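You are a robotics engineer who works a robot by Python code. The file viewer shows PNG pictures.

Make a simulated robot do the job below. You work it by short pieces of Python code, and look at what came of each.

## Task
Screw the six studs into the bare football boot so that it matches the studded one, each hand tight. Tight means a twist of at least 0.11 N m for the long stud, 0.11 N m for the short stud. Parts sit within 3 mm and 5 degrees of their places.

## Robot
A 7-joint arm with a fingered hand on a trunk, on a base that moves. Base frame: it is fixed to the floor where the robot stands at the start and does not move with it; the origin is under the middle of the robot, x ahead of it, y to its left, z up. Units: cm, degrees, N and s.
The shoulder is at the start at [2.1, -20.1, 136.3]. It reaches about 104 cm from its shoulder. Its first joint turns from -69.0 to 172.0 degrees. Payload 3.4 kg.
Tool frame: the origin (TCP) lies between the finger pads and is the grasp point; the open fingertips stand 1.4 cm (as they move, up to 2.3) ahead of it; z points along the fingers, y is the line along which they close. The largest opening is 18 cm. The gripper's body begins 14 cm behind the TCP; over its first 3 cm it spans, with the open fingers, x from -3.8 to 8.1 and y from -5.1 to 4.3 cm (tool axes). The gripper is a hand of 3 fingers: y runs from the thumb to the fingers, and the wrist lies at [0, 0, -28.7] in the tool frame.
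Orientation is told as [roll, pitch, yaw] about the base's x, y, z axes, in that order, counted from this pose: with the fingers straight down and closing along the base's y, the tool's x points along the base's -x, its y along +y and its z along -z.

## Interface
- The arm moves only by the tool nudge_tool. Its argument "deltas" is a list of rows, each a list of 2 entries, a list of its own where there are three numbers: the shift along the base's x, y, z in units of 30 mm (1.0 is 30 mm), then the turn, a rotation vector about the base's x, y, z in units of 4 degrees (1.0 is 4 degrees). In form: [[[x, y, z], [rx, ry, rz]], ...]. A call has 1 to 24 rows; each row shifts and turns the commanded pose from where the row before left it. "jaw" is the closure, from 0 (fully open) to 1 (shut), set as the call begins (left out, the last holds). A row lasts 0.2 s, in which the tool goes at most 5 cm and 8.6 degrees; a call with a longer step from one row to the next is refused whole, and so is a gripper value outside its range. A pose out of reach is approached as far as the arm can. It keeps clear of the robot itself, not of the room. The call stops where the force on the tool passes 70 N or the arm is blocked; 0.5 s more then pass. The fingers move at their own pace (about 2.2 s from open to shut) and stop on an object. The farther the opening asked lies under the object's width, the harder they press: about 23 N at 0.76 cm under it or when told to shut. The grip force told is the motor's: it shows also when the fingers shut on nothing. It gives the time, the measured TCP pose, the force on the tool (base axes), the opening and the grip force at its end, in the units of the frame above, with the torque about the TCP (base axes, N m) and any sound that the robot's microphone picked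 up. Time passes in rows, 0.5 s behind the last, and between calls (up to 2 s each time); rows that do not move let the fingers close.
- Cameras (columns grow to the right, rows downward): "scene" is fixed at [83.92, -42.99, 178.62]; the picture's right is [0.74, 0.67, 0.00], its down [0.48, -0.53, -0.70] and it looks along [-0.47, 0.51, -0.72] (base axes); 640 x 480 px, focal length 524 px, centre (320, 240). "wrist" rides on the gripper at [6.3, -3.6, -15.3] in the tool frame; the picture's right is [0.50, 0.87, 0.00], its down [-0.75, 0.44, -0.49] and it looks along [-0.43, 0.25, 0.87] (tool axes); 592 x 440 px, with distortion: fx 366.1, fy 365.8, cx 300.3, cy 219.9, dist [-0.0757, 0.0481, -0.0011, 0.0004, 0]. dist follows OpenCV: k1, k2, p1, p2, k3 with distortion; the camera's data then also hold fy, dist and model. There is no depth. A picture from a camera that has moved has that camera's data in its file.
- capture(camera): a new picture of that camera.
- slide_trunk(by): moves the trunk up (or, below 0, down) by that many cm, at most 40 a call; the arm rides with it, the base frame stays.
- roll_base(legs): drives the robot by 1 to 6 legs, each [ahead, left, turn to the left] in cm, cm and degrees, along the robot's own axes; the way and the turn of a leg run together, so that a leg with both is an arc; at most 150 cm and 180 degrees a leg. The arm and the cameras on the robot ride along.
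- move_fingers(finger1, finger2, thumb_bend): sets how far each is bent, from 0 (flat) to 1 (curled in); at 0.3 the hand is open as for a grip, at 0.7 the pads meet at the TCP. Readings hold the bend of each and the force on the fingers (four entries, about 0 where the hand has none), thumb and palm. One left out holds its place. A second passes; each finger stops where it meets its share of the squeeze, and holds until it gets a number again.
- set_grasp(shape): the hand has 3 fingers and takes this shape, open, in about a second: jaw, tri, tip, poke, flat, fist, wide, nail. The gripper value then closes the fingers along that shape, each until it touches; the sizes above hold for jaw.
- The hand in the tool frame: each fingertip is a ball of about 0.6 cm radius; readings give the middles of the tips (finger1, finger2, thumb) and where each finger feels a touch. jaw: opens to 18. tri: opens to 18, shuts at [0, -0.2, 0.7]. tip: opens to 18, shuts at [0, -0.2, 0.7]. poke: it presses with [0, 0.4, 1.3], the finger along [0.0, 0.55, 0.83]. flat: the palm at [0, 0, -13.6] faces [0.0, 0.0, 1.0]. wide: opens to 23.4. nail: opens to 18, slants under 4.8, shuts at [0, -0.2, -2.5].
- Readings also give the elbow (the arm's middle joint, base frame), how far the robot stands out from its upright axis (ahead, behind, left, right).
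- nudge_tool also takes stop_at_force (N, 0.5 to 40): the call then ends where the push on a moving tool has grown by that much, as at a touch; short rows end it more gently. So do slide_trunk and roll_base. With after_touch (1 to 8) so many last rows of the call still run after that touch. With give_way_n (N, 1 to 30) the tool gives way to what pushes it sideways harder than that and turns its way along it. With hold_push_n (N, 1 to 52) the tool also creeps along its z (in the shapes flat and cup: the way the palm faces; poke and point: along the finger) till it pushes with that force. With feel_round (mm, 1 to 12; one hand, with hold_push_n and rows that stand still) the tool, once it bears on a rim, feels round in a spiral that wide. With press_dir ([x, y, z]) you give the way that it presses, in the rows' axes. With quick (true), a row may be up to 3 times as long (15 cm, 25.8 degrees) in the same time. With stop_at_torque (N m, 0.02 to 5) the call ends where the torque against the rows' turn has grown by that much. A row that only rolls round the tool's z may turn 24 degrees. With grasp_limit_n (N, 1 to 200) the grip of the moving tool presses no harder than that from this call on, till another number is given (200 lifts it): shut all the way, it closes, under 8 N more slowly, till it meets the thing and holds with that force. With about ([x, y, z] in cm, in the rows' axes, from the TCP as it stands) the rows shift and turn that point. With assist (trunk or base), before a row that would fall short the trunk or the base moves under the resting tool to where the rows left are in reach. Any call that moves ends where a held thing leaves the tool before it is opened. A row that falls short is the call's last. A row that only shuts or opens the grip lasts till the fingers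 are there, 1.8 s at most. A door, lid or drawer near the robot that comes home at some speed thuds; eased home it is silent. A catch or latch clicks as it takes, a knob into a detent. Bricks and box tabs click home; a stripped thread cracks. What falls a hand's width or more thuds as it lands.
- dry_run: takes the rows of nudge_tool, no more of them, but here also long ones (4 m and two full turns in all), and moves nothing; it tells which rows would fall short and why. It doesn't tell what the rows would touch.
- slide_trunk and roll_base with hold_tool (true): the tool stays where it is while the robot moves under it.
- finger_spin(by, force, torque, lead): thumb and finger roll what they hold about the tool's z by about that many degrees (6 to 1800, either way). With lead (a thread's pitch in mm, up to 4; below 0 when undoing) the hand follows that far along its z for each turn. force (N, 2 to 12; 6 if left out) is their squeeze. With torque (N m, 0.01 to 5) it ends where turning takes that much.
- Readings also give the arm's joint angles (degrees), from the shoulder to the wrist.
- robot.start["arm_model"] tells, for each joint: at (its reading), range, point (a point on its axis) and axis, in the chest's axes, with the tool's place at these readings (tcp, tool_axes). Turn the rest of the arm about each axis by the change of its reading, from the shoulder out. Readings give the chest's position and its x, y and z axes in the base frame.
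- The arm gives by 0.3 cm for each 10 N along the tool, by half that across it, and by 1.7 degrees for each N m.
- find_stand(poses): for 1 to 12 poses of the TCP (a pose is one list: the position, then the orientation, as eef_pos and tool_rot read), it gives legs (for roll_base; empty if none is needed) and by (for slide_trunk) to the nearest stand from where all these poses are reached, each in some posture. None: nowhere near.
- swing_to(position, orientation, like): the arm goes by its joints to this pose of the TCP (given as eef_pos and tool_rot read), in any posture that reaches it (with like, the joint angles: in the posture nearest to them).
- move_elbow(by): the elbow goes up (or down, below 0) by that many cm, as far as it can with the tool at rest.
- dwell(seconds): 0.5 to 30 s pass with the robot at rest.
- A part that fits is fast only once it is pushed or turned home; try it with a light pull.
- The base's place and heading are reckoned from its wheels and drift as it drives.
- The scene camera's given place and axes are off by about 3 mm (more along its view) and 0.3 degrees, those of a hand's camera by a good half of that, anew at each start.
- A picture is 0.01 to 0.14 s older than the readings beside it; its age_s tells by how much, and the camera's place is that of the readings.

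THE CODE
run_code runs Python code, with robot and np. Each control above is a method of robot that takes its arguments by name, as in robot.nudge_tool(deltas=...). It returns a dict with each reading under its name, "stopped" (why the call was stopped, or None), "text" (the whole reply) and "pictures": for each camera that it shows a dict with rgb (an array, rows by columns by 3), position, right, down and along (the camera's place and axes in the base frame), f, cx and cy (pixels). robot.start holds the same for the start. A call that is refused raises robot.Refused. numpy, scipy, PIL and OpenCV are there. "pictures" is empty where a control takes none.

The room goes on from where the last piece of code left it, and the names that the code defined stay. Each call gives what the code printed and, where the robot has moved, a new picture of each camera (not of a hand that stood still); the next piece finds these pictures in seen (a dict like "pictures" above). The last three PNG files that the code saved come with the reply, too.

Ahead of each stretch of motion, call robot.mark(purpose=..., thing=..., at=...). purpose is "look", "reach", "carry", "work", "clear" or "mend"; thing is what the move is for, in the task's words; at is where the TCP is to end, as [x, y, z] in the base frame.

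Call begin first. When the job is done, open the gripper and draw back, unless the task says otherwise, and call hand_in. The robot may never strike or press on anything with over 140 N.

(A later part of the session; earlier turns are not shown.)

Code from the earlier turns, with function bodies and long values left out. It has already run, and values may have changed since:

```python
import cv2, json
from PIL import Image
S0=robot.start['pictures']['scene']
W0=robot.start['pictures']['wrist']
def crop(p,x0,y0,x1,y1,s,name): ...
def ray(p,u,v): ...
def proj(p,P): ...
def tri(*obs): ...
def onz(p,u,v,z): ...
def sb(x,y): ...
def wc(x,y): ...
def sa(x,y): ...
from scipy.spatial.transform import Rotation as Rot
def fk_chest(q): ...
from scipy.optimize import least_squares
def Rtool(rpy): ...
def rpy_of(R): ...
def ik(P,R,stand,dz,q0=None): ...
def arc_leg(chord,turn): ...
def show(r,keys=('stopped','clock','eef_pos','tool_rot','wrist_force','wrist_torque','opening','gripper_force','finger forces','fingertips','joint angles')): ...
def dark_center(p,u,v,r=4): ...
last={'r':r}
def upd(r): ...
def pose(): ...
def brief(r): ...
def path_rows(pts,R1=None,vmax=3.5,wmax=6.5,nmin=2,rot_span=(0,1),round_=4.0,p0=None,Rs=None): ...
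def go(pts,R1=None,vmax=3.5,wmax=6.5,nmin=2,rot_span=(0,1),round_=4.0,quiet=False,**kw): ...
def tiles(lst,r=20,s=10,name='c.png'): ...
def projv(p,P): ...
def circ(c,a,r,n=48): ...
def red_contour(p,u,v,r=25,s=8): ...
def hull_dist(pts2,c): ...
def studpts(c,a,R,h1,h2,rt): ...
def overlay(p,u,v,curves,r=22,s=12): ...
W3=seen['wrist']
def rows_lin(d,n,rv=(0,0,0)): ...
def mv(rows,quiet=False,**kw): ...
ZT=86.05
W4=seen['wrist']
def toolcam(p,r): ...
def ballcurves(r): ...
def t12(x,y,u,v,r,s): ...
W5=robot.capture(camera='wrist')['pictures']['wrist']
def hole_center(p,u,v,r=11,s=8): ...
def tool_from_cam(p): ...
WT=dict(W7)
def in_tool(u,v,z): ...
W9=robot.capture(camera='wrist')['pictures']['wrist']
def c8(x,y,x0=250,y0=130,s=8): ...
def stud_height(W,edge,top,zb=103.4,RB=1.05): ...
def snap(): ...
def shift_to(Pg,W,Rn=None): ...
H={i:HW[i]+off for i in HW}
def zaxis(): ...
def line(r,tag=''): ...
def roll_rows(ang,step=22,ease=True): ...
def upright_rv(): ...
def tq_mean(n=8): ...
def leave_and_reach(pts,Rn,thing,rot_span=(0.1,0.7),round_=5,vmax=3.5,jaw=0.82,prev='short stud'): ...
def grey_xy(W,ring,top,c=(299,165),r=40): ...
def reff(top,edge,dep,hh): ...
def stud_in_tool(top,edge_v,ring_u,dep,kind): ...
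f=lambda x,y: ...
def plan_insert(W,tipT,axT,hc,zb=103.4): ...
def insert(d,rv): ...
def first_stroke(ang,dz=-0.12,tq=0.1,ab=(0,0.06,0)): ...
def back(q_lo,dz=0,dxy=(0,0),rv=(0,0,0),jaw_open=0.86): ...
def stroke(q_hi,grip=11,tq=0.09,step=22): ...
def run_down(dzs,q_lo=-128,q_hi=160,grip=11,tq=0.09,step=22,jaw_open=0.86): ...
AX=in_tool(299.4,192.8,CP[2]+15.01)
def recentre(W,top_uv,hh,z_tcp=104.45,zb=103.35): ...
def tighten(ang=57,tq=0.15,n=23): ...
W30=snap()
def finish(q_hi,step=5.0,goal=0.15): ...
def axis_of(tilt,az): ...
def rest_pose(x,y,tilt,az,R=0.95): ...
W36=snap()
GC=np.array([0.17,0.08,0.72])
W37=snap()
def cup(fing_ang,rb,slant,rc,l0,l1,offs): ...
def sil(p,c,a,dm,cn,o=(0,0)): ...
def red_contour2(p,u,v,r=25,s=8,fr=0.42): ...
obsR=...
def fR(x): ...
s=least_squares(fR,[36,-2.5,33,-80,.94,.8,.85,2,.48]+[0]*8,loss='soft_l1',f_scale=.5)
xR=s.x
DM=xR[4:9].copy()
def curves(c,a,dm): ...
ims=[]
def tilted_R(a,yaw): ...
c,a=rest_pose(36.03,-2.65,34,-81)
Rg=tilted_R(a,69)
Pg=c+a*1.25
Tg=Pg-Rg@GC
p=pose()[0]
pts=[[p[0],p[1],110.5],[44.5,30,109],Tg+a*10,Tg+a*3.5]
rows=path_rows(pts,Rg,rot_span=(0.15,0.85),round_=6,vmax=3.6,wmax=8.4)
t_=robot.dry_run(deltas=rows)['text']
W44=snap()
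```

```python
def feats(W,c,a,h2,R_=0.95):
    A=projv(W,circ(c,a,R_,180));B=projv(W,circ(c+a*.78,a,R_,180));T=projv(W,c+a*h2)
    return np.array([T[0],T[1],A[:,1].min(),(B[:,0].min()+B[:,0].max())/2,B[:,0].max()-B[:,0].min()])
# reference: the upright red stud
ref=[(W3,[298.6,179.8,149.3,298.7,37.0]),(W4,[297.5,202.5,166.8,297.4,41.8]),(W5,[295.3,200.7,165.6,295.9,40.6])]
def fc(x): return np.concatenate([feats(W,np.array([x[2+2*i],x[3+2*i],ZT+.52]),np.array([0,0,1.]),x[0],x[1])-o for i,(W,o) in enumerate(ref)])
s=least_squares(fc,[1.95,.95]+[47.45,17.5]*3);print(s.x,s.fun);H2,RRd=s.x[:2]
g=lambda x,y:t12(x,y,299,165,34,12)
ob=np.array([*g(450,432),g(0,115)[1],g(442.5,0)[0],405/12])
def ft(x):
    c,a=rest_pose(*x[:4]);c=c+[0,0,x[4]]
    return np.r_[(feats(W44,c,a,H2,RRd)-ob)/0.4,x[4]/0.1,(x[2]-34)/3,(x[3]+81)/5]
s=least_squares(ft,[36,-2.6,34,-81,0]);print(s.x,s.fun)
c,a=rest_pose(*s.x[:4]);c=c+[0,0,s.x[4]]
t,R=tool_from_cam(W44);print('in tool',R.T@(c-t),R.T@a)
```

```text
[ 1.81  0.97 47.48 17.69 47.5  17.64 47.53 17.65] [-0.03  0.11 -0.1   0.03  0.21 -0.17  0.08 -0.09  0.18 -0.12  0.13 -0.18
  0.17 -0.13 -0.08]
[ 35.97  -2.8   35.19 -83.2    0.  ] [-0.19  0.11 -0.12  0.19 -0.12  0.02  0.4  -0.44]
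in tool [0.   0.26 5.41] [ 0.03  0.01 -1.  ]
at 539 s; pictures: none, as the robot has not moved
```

```python
rv=np.cross(-R[:,2],a);Rn=Rot.from_rotvec(rv).as_matrix()@R
Pg=c+a*1.12;d=Pg-Rn@GC-t;print(d,np.degrees(rv))
p,Rs=pose()
robot.mark(purpose='reach',thing='long stud',at=list(map(float,p+d)))
lat=d+a*(-(d@a))
r=go([p+lat-a*1.2,p+d],Rot.from_rotvec(rv).as_matrix()@Rs,vmax=0.5,round_=0.5,rot_span=(0,0.6),jaw=0.845,stop_at_force=3)
W45=snap();t,R=tool_from_cam(W45);print('in tool',R.T@(c-t),R.T@a)
Image.fromarray(np.hstack([overlay(W5,299,182,[],r=34,s=12),overlay(W45,299,182,[],r=34,s=12)])).save('a.png')
```

```text
[-0.44  2.11 -2.84] [ 1.29 -0.86 -0.71]
stopped: None
clock: 541.0 | eef_pos: [36.22, -3.58, 88.28] | tool_rot: [18.4, -30.5, 63.3] | wrist_force: [-0.4, 0.1, 1.7] | wrist_torque: [0.01, 0.01, 0.01] | opening: 2.76 | gripper_force: 0.1 | finger forces: [0.0, 0.0, 0.0, 0.0, 0.0, 0.1] | fingertips: [[1.72, 1.03, 0.7], [-1.75, 1.01, 0.7], [0.06, -2.17, 0.8]] | joint angles: [89.1, 142.7, -141.9, 73.6, -32.6, 62.8, -19.1]
   > joints allow a turn about the tool's z of: [200.0, -150.0]
in tool [ 0.51 -0.12  1.86] [ 0. -0. -1.]
at 541 s; pictures: scene, wrist, a.png
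```

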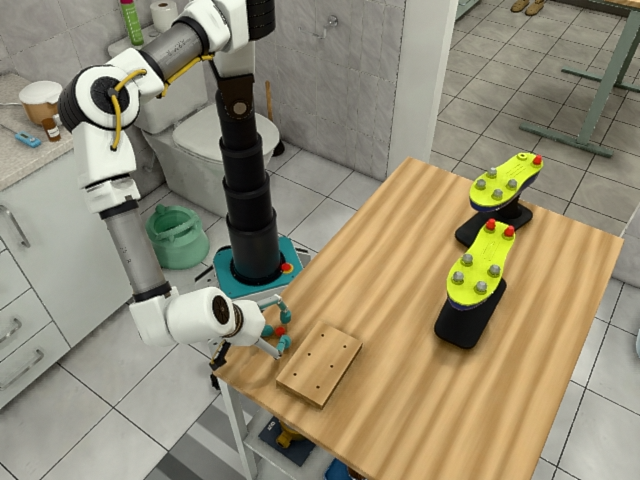

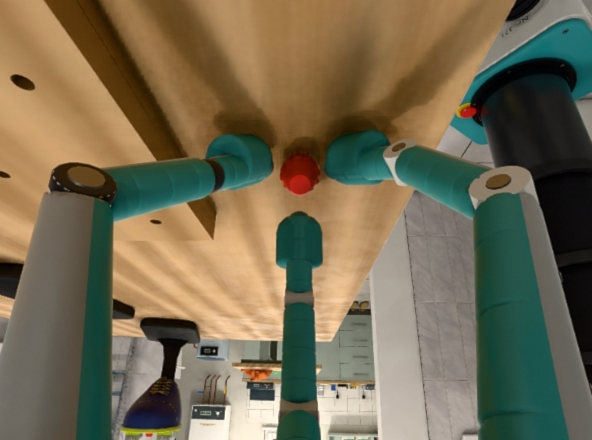

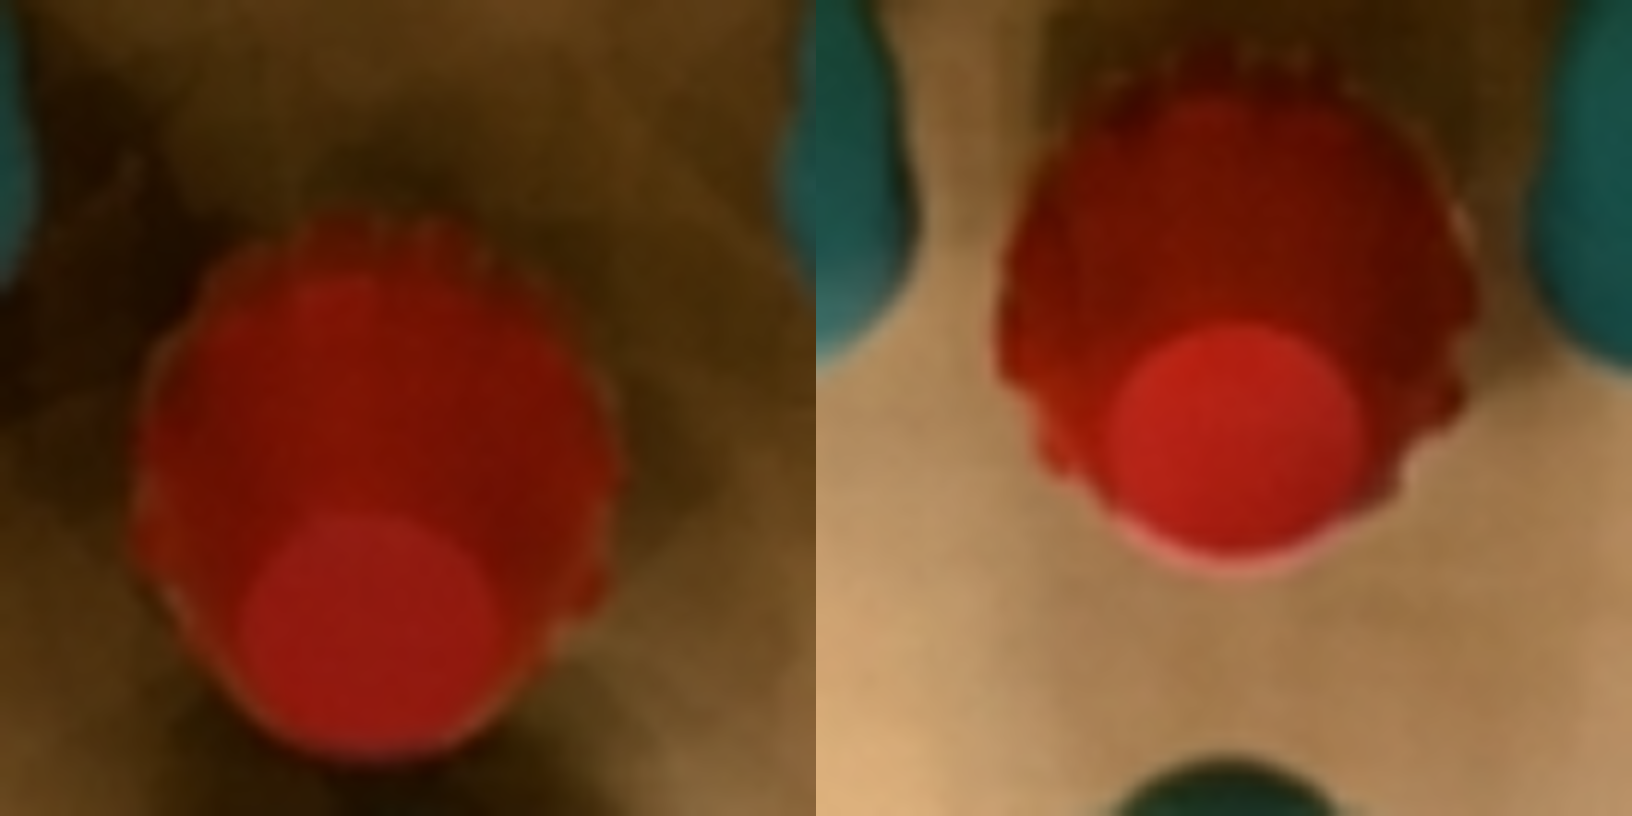

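```python
g=lambda x,y:t12(x,y,299,182,34,12)
ob45=np.array([*g(420,442),g(0,42)[1],g(421.5,0)[0],483/12])
def ft2(x):
    c,a=rest_pose(*x[:4]);c=c+[0,0,x[4]]
    return np.r_[(feats(W45,c,a,H2,RRd)-ob45)/0.4,(feats(W44,c+x[5:8],a,H2,RRd)-ob)/0.4,x[5:8]/0.1,x[4]/0.15,(x[2]-34)/3,(x[3]+81)/5]
s=least_squares(ft2,[36,-2.6,34,-81,0,0,0,0]);print(s.x,s.fun)
c,a=rest_pose(*s.x[:4]);c=c+[0,0,s.x[4]]
t,R=tool_from_cam(W45);print('in tool',R.T@(c-t),R.T@a)
print('ball heights',[round((t+R@(np.array(f_)+[.21,.03,0]))[2]-ZT,2) for f_ in last['r']['fingertips']])
S45=seen['scene'];crop(S45,190,280,320,390,8,'a.png')
```

```text
[ 35.97  -2.76  35.08 -83.14   0.06  -0.    -0.04  -0.06] [ 0.03 -0.14 -0.03 -0.01 -0.11 -0.21  0.24 -0.09  0.2  -0.14 -0.03 -0.43
 -0.55  0.37  0.36 -0.43]
in tool [ 0.44 -0.09  1.84] [-0. -0. -1.]
ball heights [np.float64(1.1), np.float64(2.85), np.float64(0.99)]
at 541 s; pictures: a.png
```

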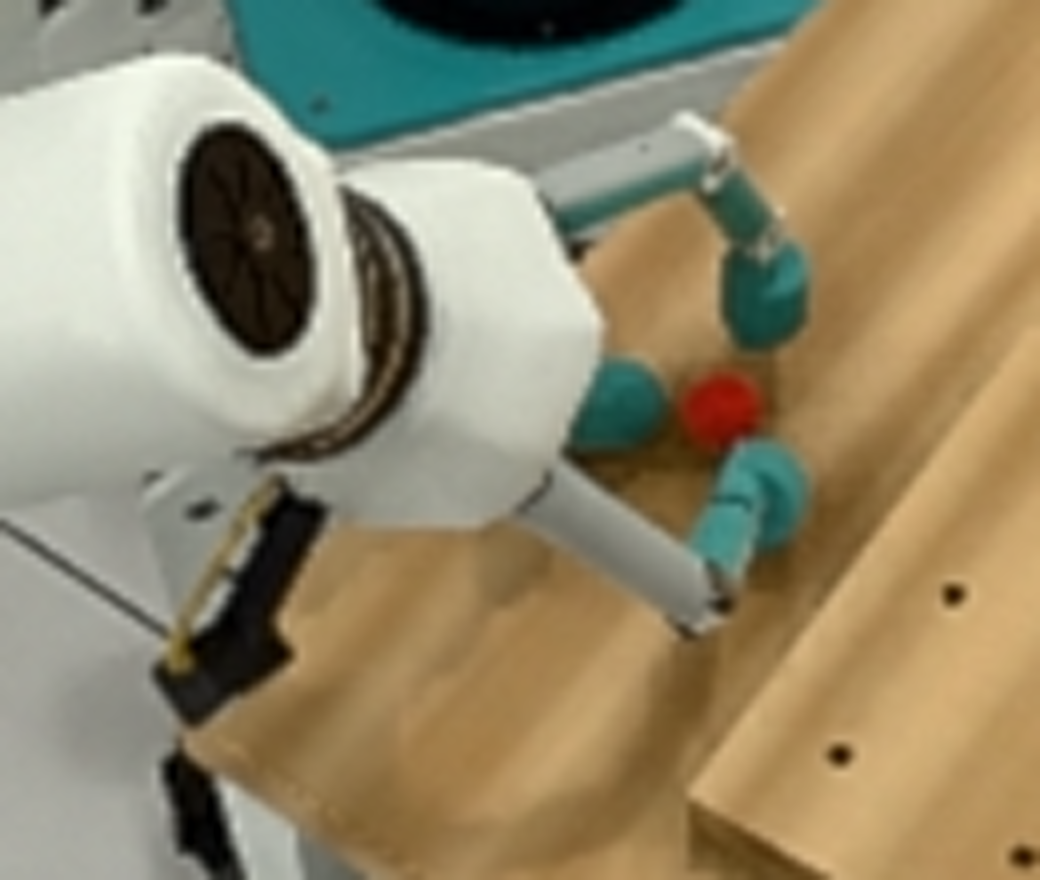

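```python
d=R@(R.T@(c-t)-np.array([0.2,0.06,1.82]));print(d)
r=mv(rows_lin(d,2),stop_at_force=3)
W46=snap();t,R=tool_from_cam(W46);print('in tool',R.T@(c-t),R.T@a)
Wx=dict(WT);Wx['rgb']=W46['rgb']
Image.fromarray(overlay(Wx,299,182,curves(np.array([.2,.06,1.82]),np.array([0,0,-1.]),[RRd,.78,.88,H2,.5]),r=34,s=12)).save('a.png')
```

```text
[ 0.05 -0.22 -0.18]
stopped: None
clock: 541.8 | eef_pos: [36.27, -3.68, 88.18] | tool_rot: [18.5, -30.5, 63.3] | wrist_force: [0.5, 0.8, 0.4] | wrist_torque: [0.01, -0.02, 0.01] | opening: 2.76 | gripper_force: 0.1 | finger forces: [0.0, 0.1, 0.1, 0.0, 0.1, 0.1] | fingertips: [[1.72, 1.03, 0.7], [-1.75, 1.01, 0.7], [0.06, -2.17, 0.8]] | joint angles: [89.6, 142.5, -142.2, 72.8, -32.5, 63.1, -19.4]
   > joints allow a turn about the tool's z of: [190.0, -150.0]
in tool [0.25 0.25 1.89] [-0. -0. -1.]
at 542 s; pictures: scene, wrist, a.png
```

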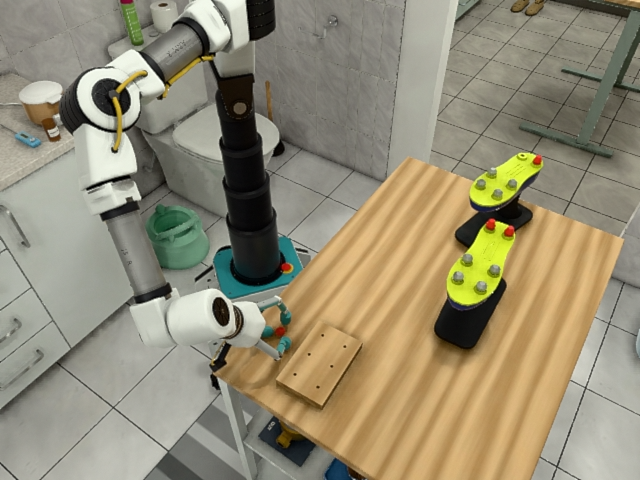

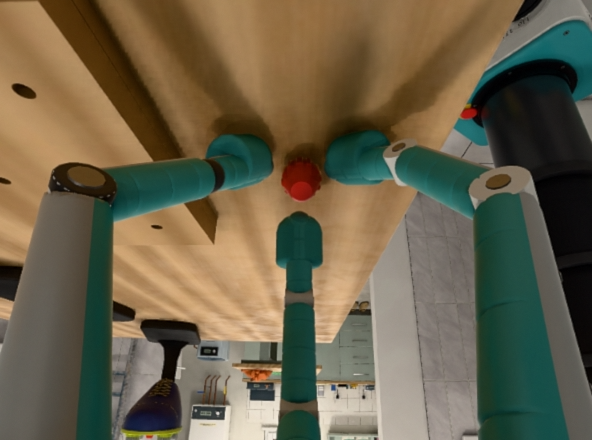

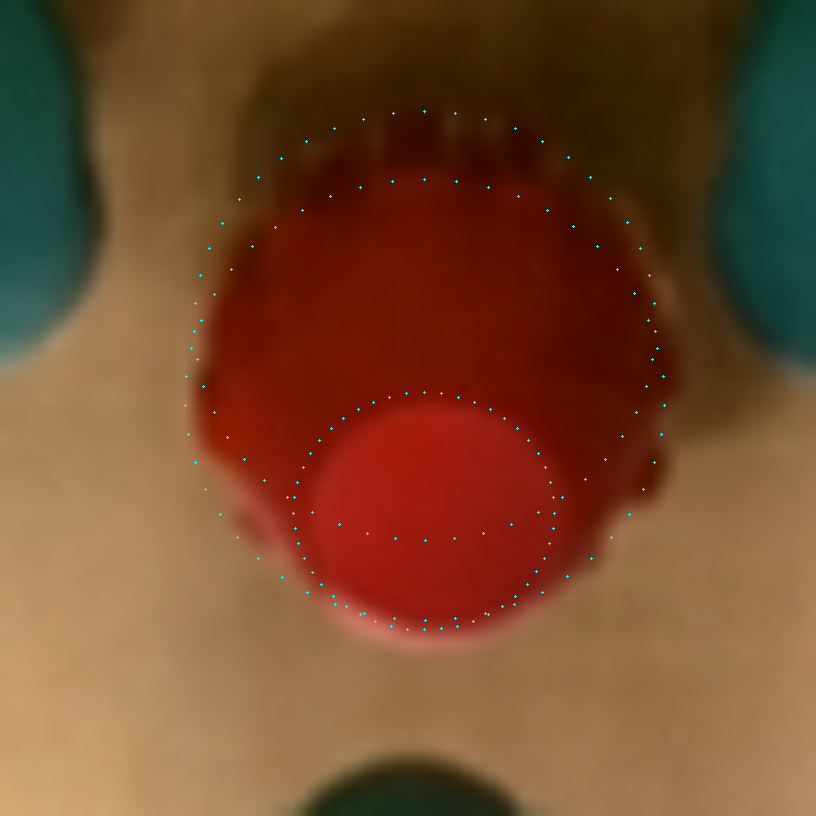

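```python
r=mv(rows_lin([0,0,0],1),jaw=1.0,grasp_limit_n=6)
W47=snap()
Image.fromarray(np.hstack([overlay(W46,299,182,[],r=34,s=12),overlay(W47,299,182,[],r=34,s=12)])).save('a.png')
```

```text
stopped: None
clock: 542.9 | eef_pos: [36.26, -3.7, 88.18] | tool_rot: [18.4, -30.5, 63.4] | wrist_force: [0.3, -0.2, 0.2] | wrist_torque: [-0.01, 0.02, 0.0] | opening: 1.2 | gripper_force: 5.8 | finger forces: [5.2, 5.5, 0.0, 0.0, 5.4, 0.1] | fingertips: [[1.18, 0.67, 0.76], [-1.11, 0.72, 0.78], [0.04, -0.96, 0.69]] | joint angles: [89.6, 142.5, -142.3, 72.8, -32.5, 63.1, -19.4]
   > mean force: [0.2, 0.06, 0.09]
   > touch: [[0.77, 0.51, 0.85], [-0.65, 0.45, 0.79], [0.05, -0.61, 0.86]]
   > joints allow a turn about the tool's z of: [190.0, -150.0]
at 543 s; pictures: scene, wrist, a.png
```

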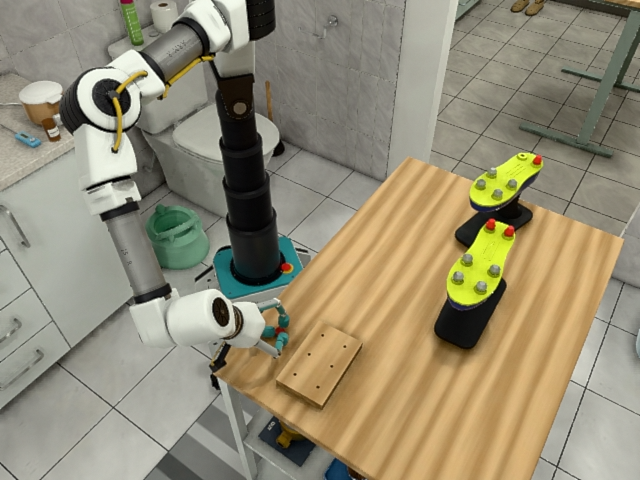

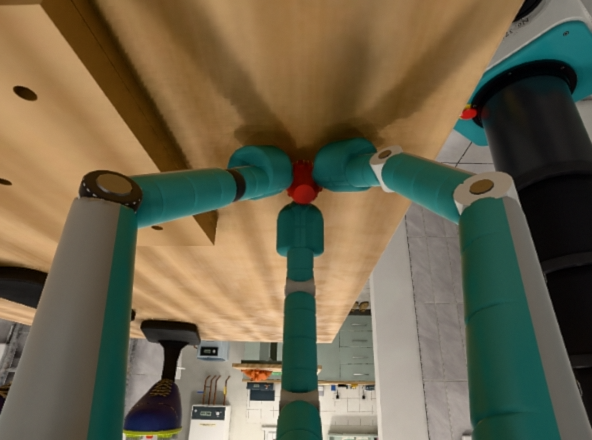

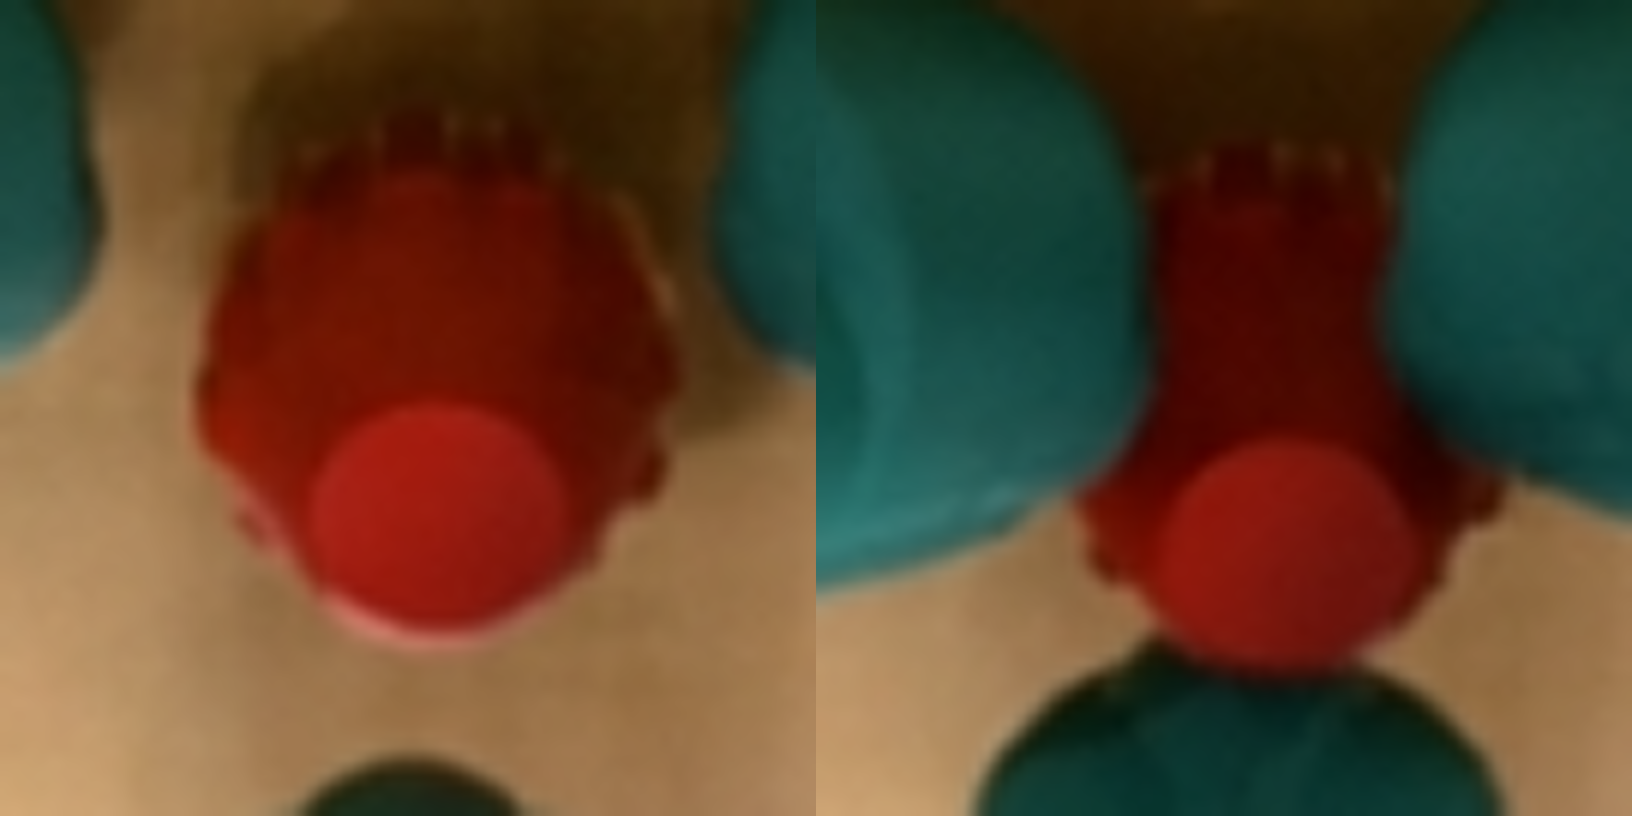

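```python
robot.mark(purpose='carry',thing='long stud',at=[51.4,63.4,109.7])
r=mv(rows_lin(a*0.5+[0,0,0.6],3))
W48=snap()
Image.fromarray(np.hstack([overlay(W47,299,182,[],r=34,s=12),overlay(W48,299,182,[],r=34,s=12)])).save('a.png')
```

```text
stopped: None
clock: 544.1 | eef_pos: [36.27, -4.03, 89.08] | tool_rot: [18.4, -30.5, 63.4] | wrist_force: [-0.8, 0.0, 0.5] | wrist_torque: [0.01, 0.01, 0.0] | opening: 1.21 | gripper_force: 5.9 | finger forces: [5.1, 5.3, 0.0, 0.0, 5.5, 0.0] | fingertips: [[1.18, 0.67, 0.76], [-1.11, 0.72, 0.78], [0.04, -0.96, 0.69]] | joint angles: [88.2, 142.9, -141.1, 73.5, -32.2, 63.7, -19.3]
   > touch: [[0.76, 0.51, 0.75], [-0.71, 0.53, 0.76], [-0.04, -0.57, 0.89]]
   > joints allow a turn about the tool's z of: [200.0, -150.0]
at 544 s; pictures: scene, wrist, a.png
```

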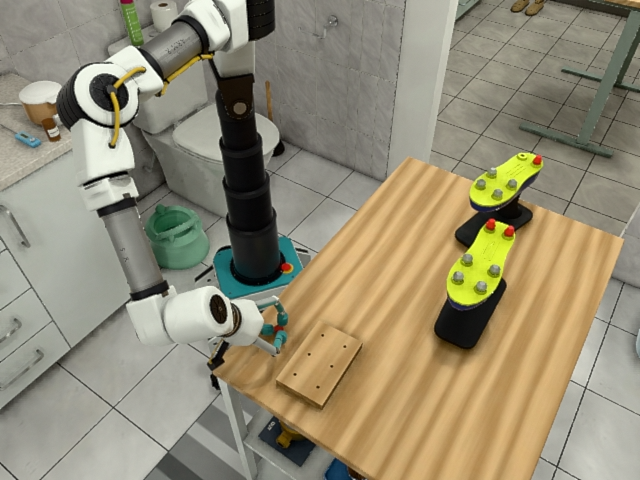

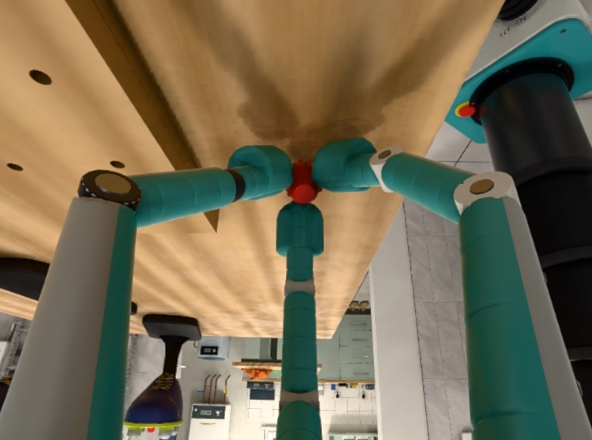

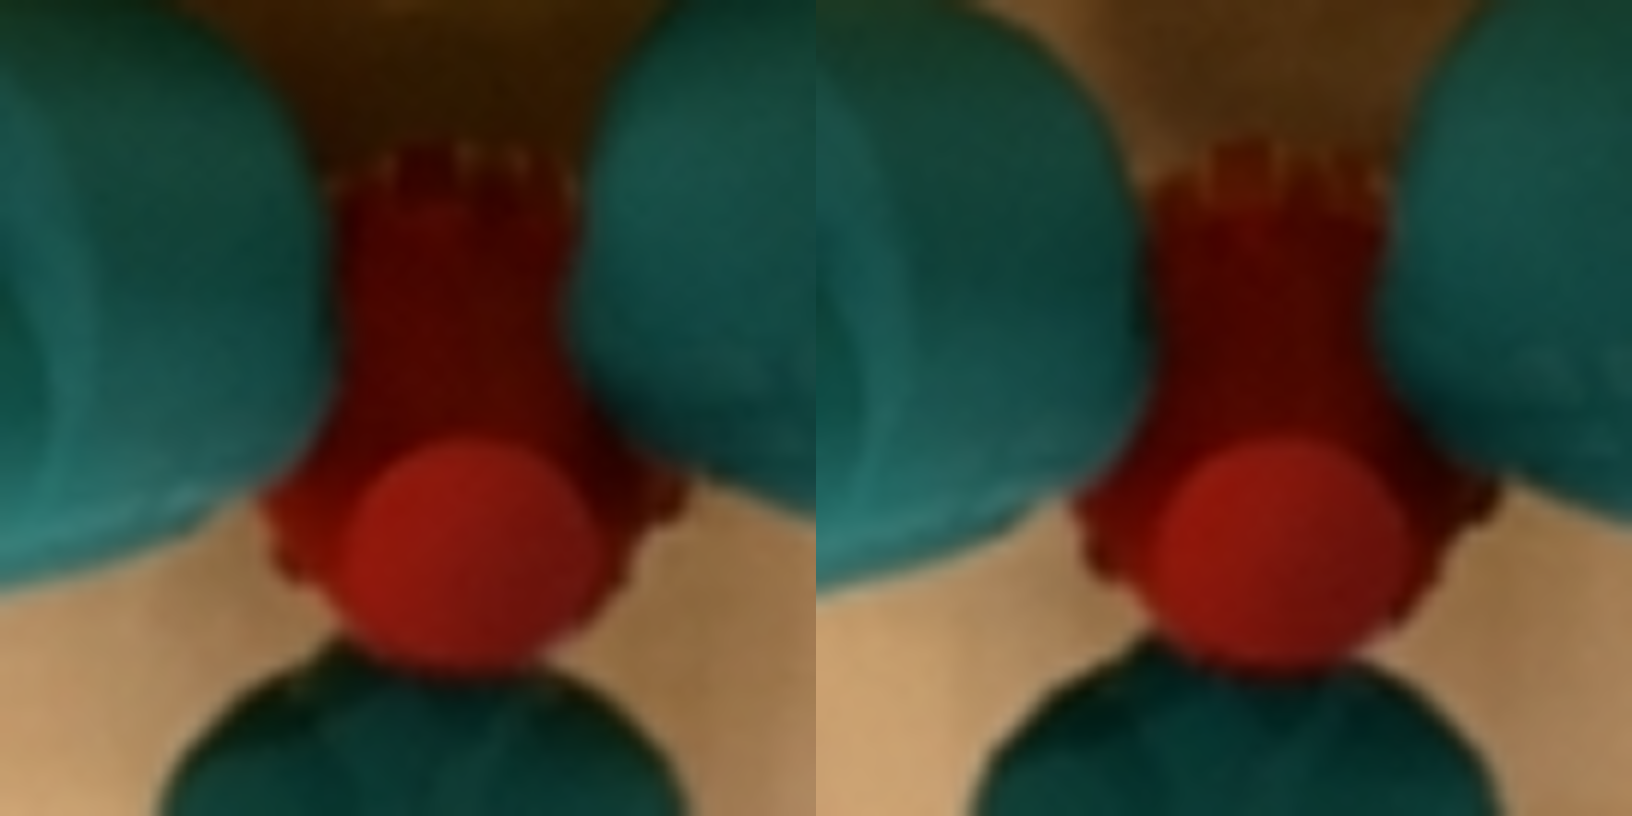

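```python
H[4]=np.array([51.45,63.45,103.35])
Rn=Rtool([0,0,178]);p=pose()[0]
tgt=H[4]+[0,0,6.3]-Rn@np.array([.25,.15,0])
pts=[[p[0]+.3,p[1],96.5],[45,35,111.5],tgt]
rows=path_rows(pts,Rn,rot_span=(0.05,0.95),round_=6,wmax=8.4,vmax=3.8)
t_=robot.dry_run(deltas=rows)['text'];print(len(rows),t_);assert t_.startswith('every')
print(max(np.linalg.norm(a_[1])*4 for a_ in rows),max(np.linalg.norm(a_[0])*3 for a_ in rows))
robot.mark(purpose='carry',thing='long stud',at=list(map(float,tgt)))
r=mv(rows)
W49=snap();print(tool_from_cam(W49)[0],rpy_of(tool_from_cam(W49)[1]))
tiles([(W49,299,172)],r=38,s=12,name='a.png')
```

```text
24 every row is in reach
fingertips at the last pose, as now bent (base frame): [[52.4, 62.9, 109.0], [50.1, 63.0, 109.0], [51.3, 64.6, 109.0]]
5.827138464413926 3.628666094265599
stopped: None
clock: 550.2 | eef_pos: [51.36, 63.82, 109.65] | tool_rot: [0.0, 0.0, 177.9] | wrist_force: [-0.4, -0.5, -0.6] | wrist_torque: [0.01, 0.0, 0.01] | opening: 1.25 | gripper_force: 6.2 | finger forces: [4.6, 5.5, 0.0, 0.0, 4.4, 0.0] | fingertips: [[1.04, 0.66, 0.77], [-1.02, 0.64, 0.54], [0.04, -0.96, 0.69]] | joint angles: [67.6, 54.6, -47.7, 68.0, -110.8, 105.9, -20.7]
   > touch: [[0.8, 0.43, 0.74], [-0.64, 0.42, 0.79], [0.03, -0.64, 0.78]]
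   > joints allow a turn about the tool's z of: [190.0, -150.0]
[ 51.09  63.95 109.68] [ -0.05   0.1  177.92]
at 550 s; pictures: scene, wrist, a.png
```

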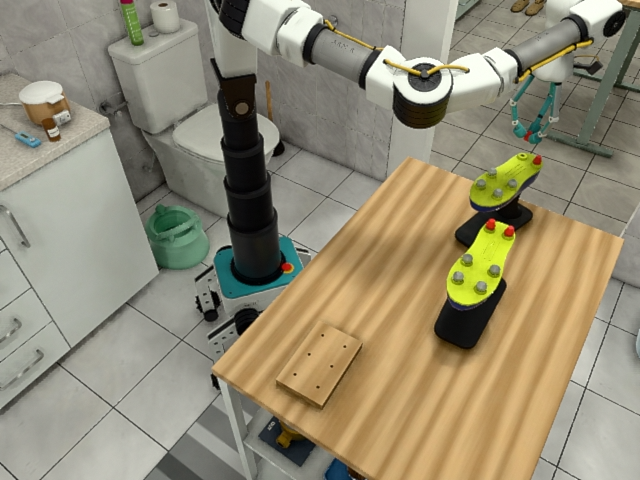

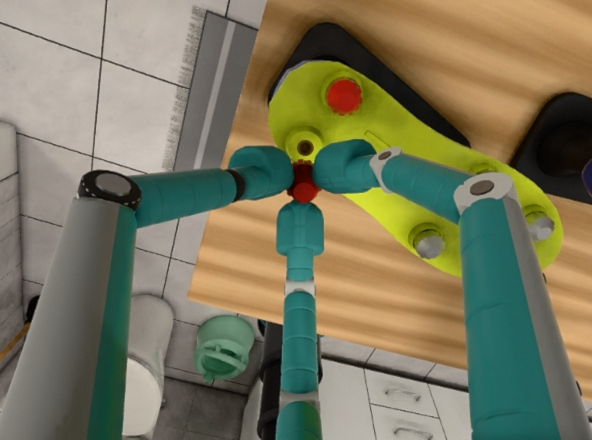

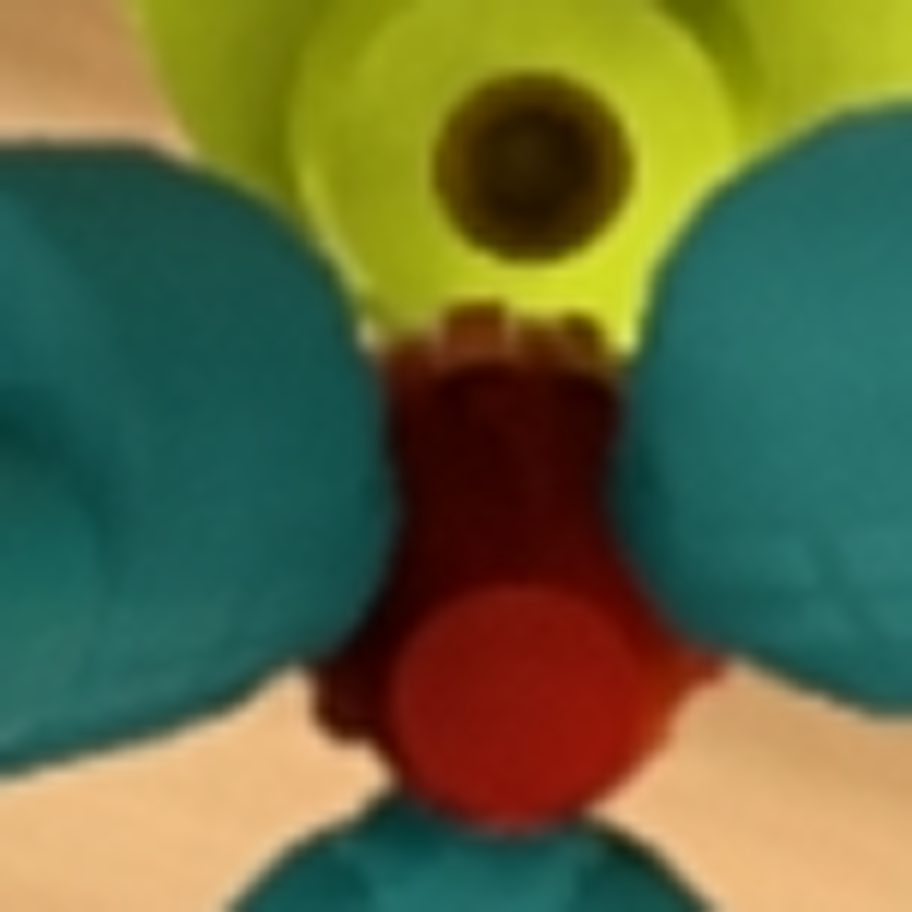

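```python
g=lambda x,y:t12(x,y,299,172,38,12)
ob=np.array([*g(517,708),g(0,304)[1],g(515,0)[0]])
def ft3(x):
    a_=np.array([x[2],x[3],-1.]);a_/=np.linalg.norm(a_)
    return feats(WT,np.array([x[0],x[1],1.86]),a_,H2,RRd)[:4]-ob
s=least_squares(ft3,[.2,.1,0,0]);print(s.x,np.degrees(np.hypot(*s.x[2:])))
a_=np.array([*s.x[2:],-1]);tipT=np.array([*s.x[:2],1.86])-a_*0.7;print(tipT)
hc,_=hole_center(W49,305,147.5);print(hc)
t,R=tool_from_cam(W49);Hc=onz(W49,*hc,103.35);d=Hc-(t+R@tipT);print(Hc,d)
robot.mark(purpose='carry',thing='long stud',at=list(map(float,pose()[0]+d-[0,0,.35])))
r=insert(d,np.zeros(3))
W50=snap();t,R=tool_from_cam(W50);print(t,rpy_of(R),'tip',t+R@tipT)
tiles([(W9,299,175),(W50,299,175)],r=36,s=12,name='a.png')
```

```text
[ 0.18  0.27 -0.01  0.01] 0.5201966994184788
[0.19 0.27 2.56]
[304.88 147.49]
[ 51.4   63.6  103.35] [ 0.12 -0.08 -3.77]
in 553.8 [51.4, 63.49, 105.85] [0.0, 0.0, 177.9] F [0.9, 2.1, 0.8] T [0.0, -0.02, 0.02] op 1.26 [4.4, 4.0, 0.0, 0.1, 4.8, 0.1] q7 -20.9 stopped in row 14: the force on the tool changed by as much as was asked; the commanded pose now lies on the row's line, as far along as the tool got []
[ 51.15  63.82 105.68] [  0.01   0.07 177.93] tip [ 51.33  63.55 103.12]
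at 554 s; pictures: scene, wrist, a.png
```

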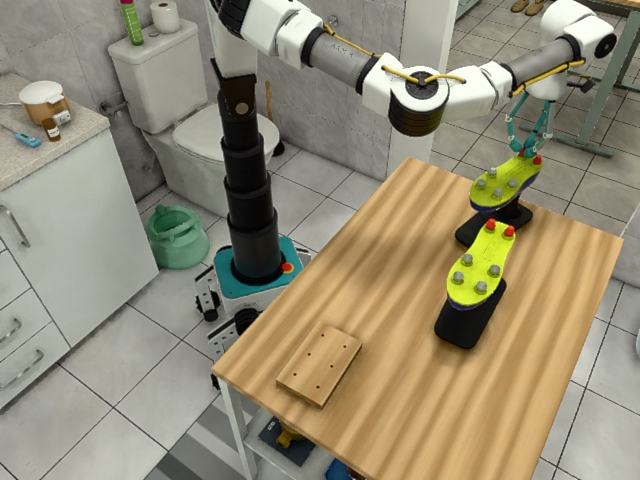

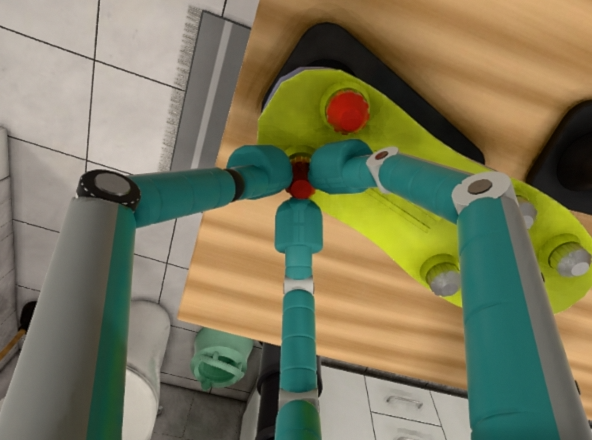

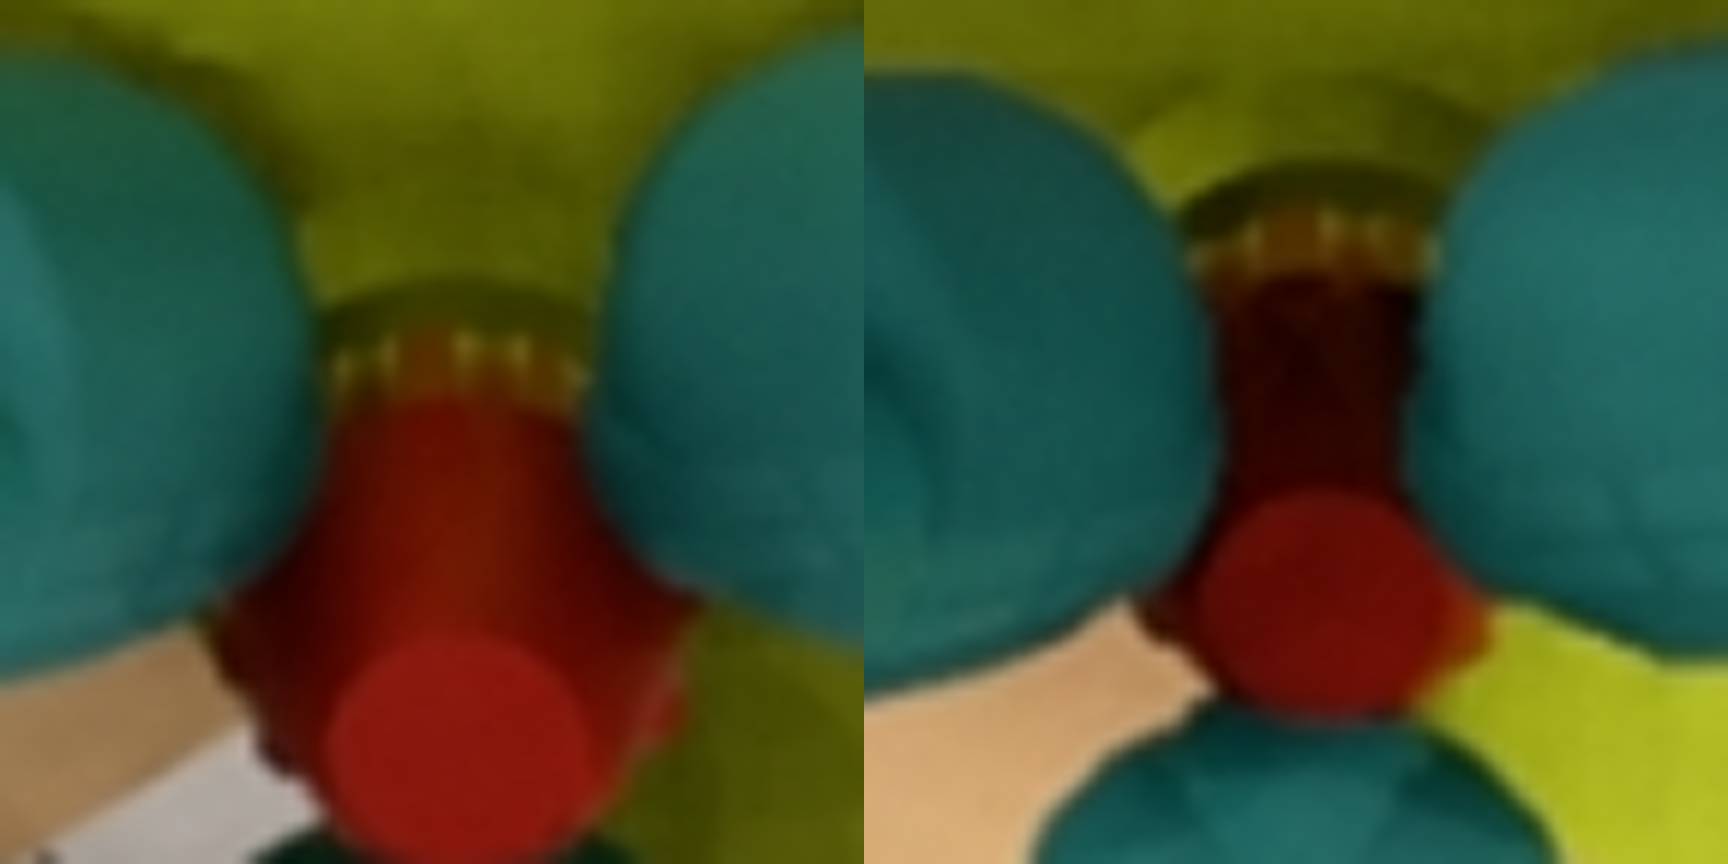

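```python
e=in_tool(*f(458,607),0.22)-AX;e[2]=0;print(e)
robot.mark(purpose='work',thing='long stud',at=[51.4,63.5,105.5])
r=first_stroke(178,dz=-0.15,ab=tuple(e))
W51=snap();print(tool_from_cam(W51)[0])
tiles([(W50,299,175),(W51,299,175)],r=36,s=12,name='a.png')
```

```text
[-0.02  0.08  0.  ]
first 559.0 [51.5, 63.37, 105.68] [0.2, -0.2, -0.3] F [2.4, -0.3, 2.9] T [-0.01, -0.05, 0.04] op 1.17 [3.6, 5.2, 0.0, 0.0, 5.4, 0.1] q7 155.3 None []
[ 51.41  63.27 105.68]
at 559 s; pictures: scene, wrist, a.png
```

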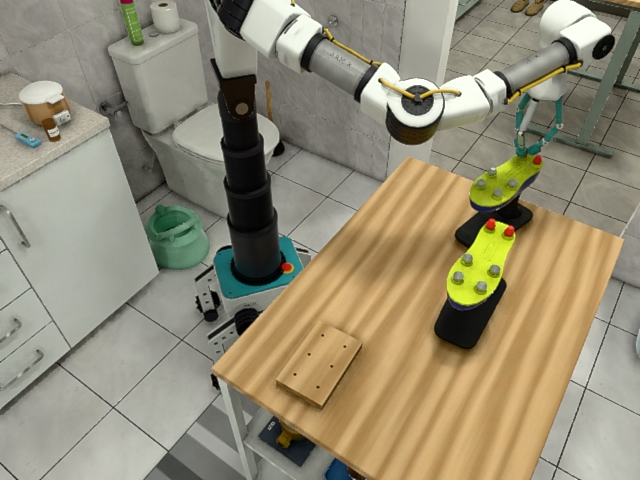

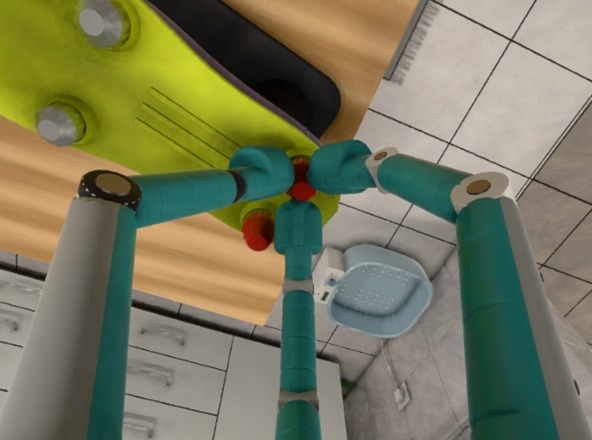

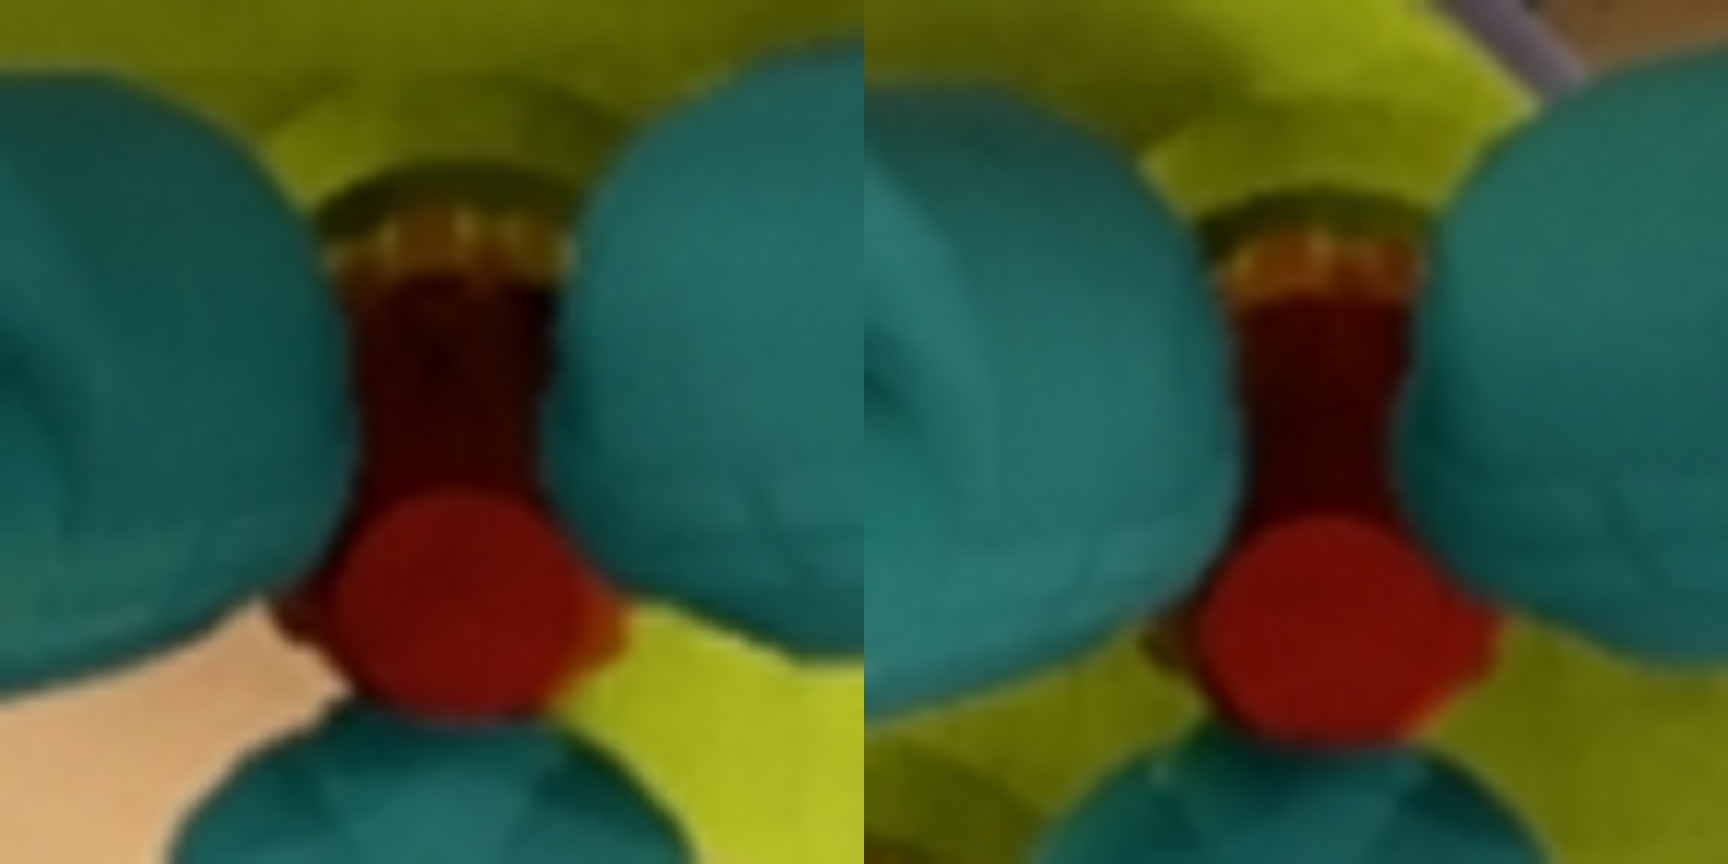

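```python
def back_hi(q_lo,dxy=(0,0),dz=0,jaw_open=0.89,lift=0.4):
    rows=rows_lin([0,0,0],1)+rows_lin([dxy[0],dxy[1],lift],1)+roll_rows(q_lo-last['r']['joint angles'][6])+rows_lin([0,0,dz-lift],1 if abs(dz-lift)<.6 else 3)
    r=mv(rows,jaw=jaw_open,quiet=True);line(r,'back');return r
e=in_tool(*f(460,633),0.1)-AX;e[2]=0;dxy=(pose()[1]@e)[:2];print(dxy)
r=back_hi(-128,dxy=dxy)
W52=snap();print(tool_from_cam(W52)[0],rpy_of(tool_from_cam(W52)[1]))
Wx=dict(WT);Wx['rgb']=W52['rgb']
t,R=tool_from_cam(W52);zb_t=t[2]-103.35
Image.fromarray(overlay(Wx,299,175,[circ([AX[0],AX[1],zb_t],[0,0,1],1.05),circ([AX[0],AX[1],zb_t-2.1],[0,0,1],.5)],r=36,s=12)).save('a.png')
```

```text
[0.07 0.12]
back 563.9 [51.43, 63.46, 105.52] [0.2, -0.1, -76.9] F [0.7, -0.8, -1.1] T [0.0, 0.04, 0.01] op 2.08 [0.0, 0.0, 0.1, 0.0, 0.1, 0.1] q7 -124.8 None []
[ 51.1   63.44 105.58] [  0.18   0.07 -76.82]
at 564 s; pictures: scene, wrist, a.png
```

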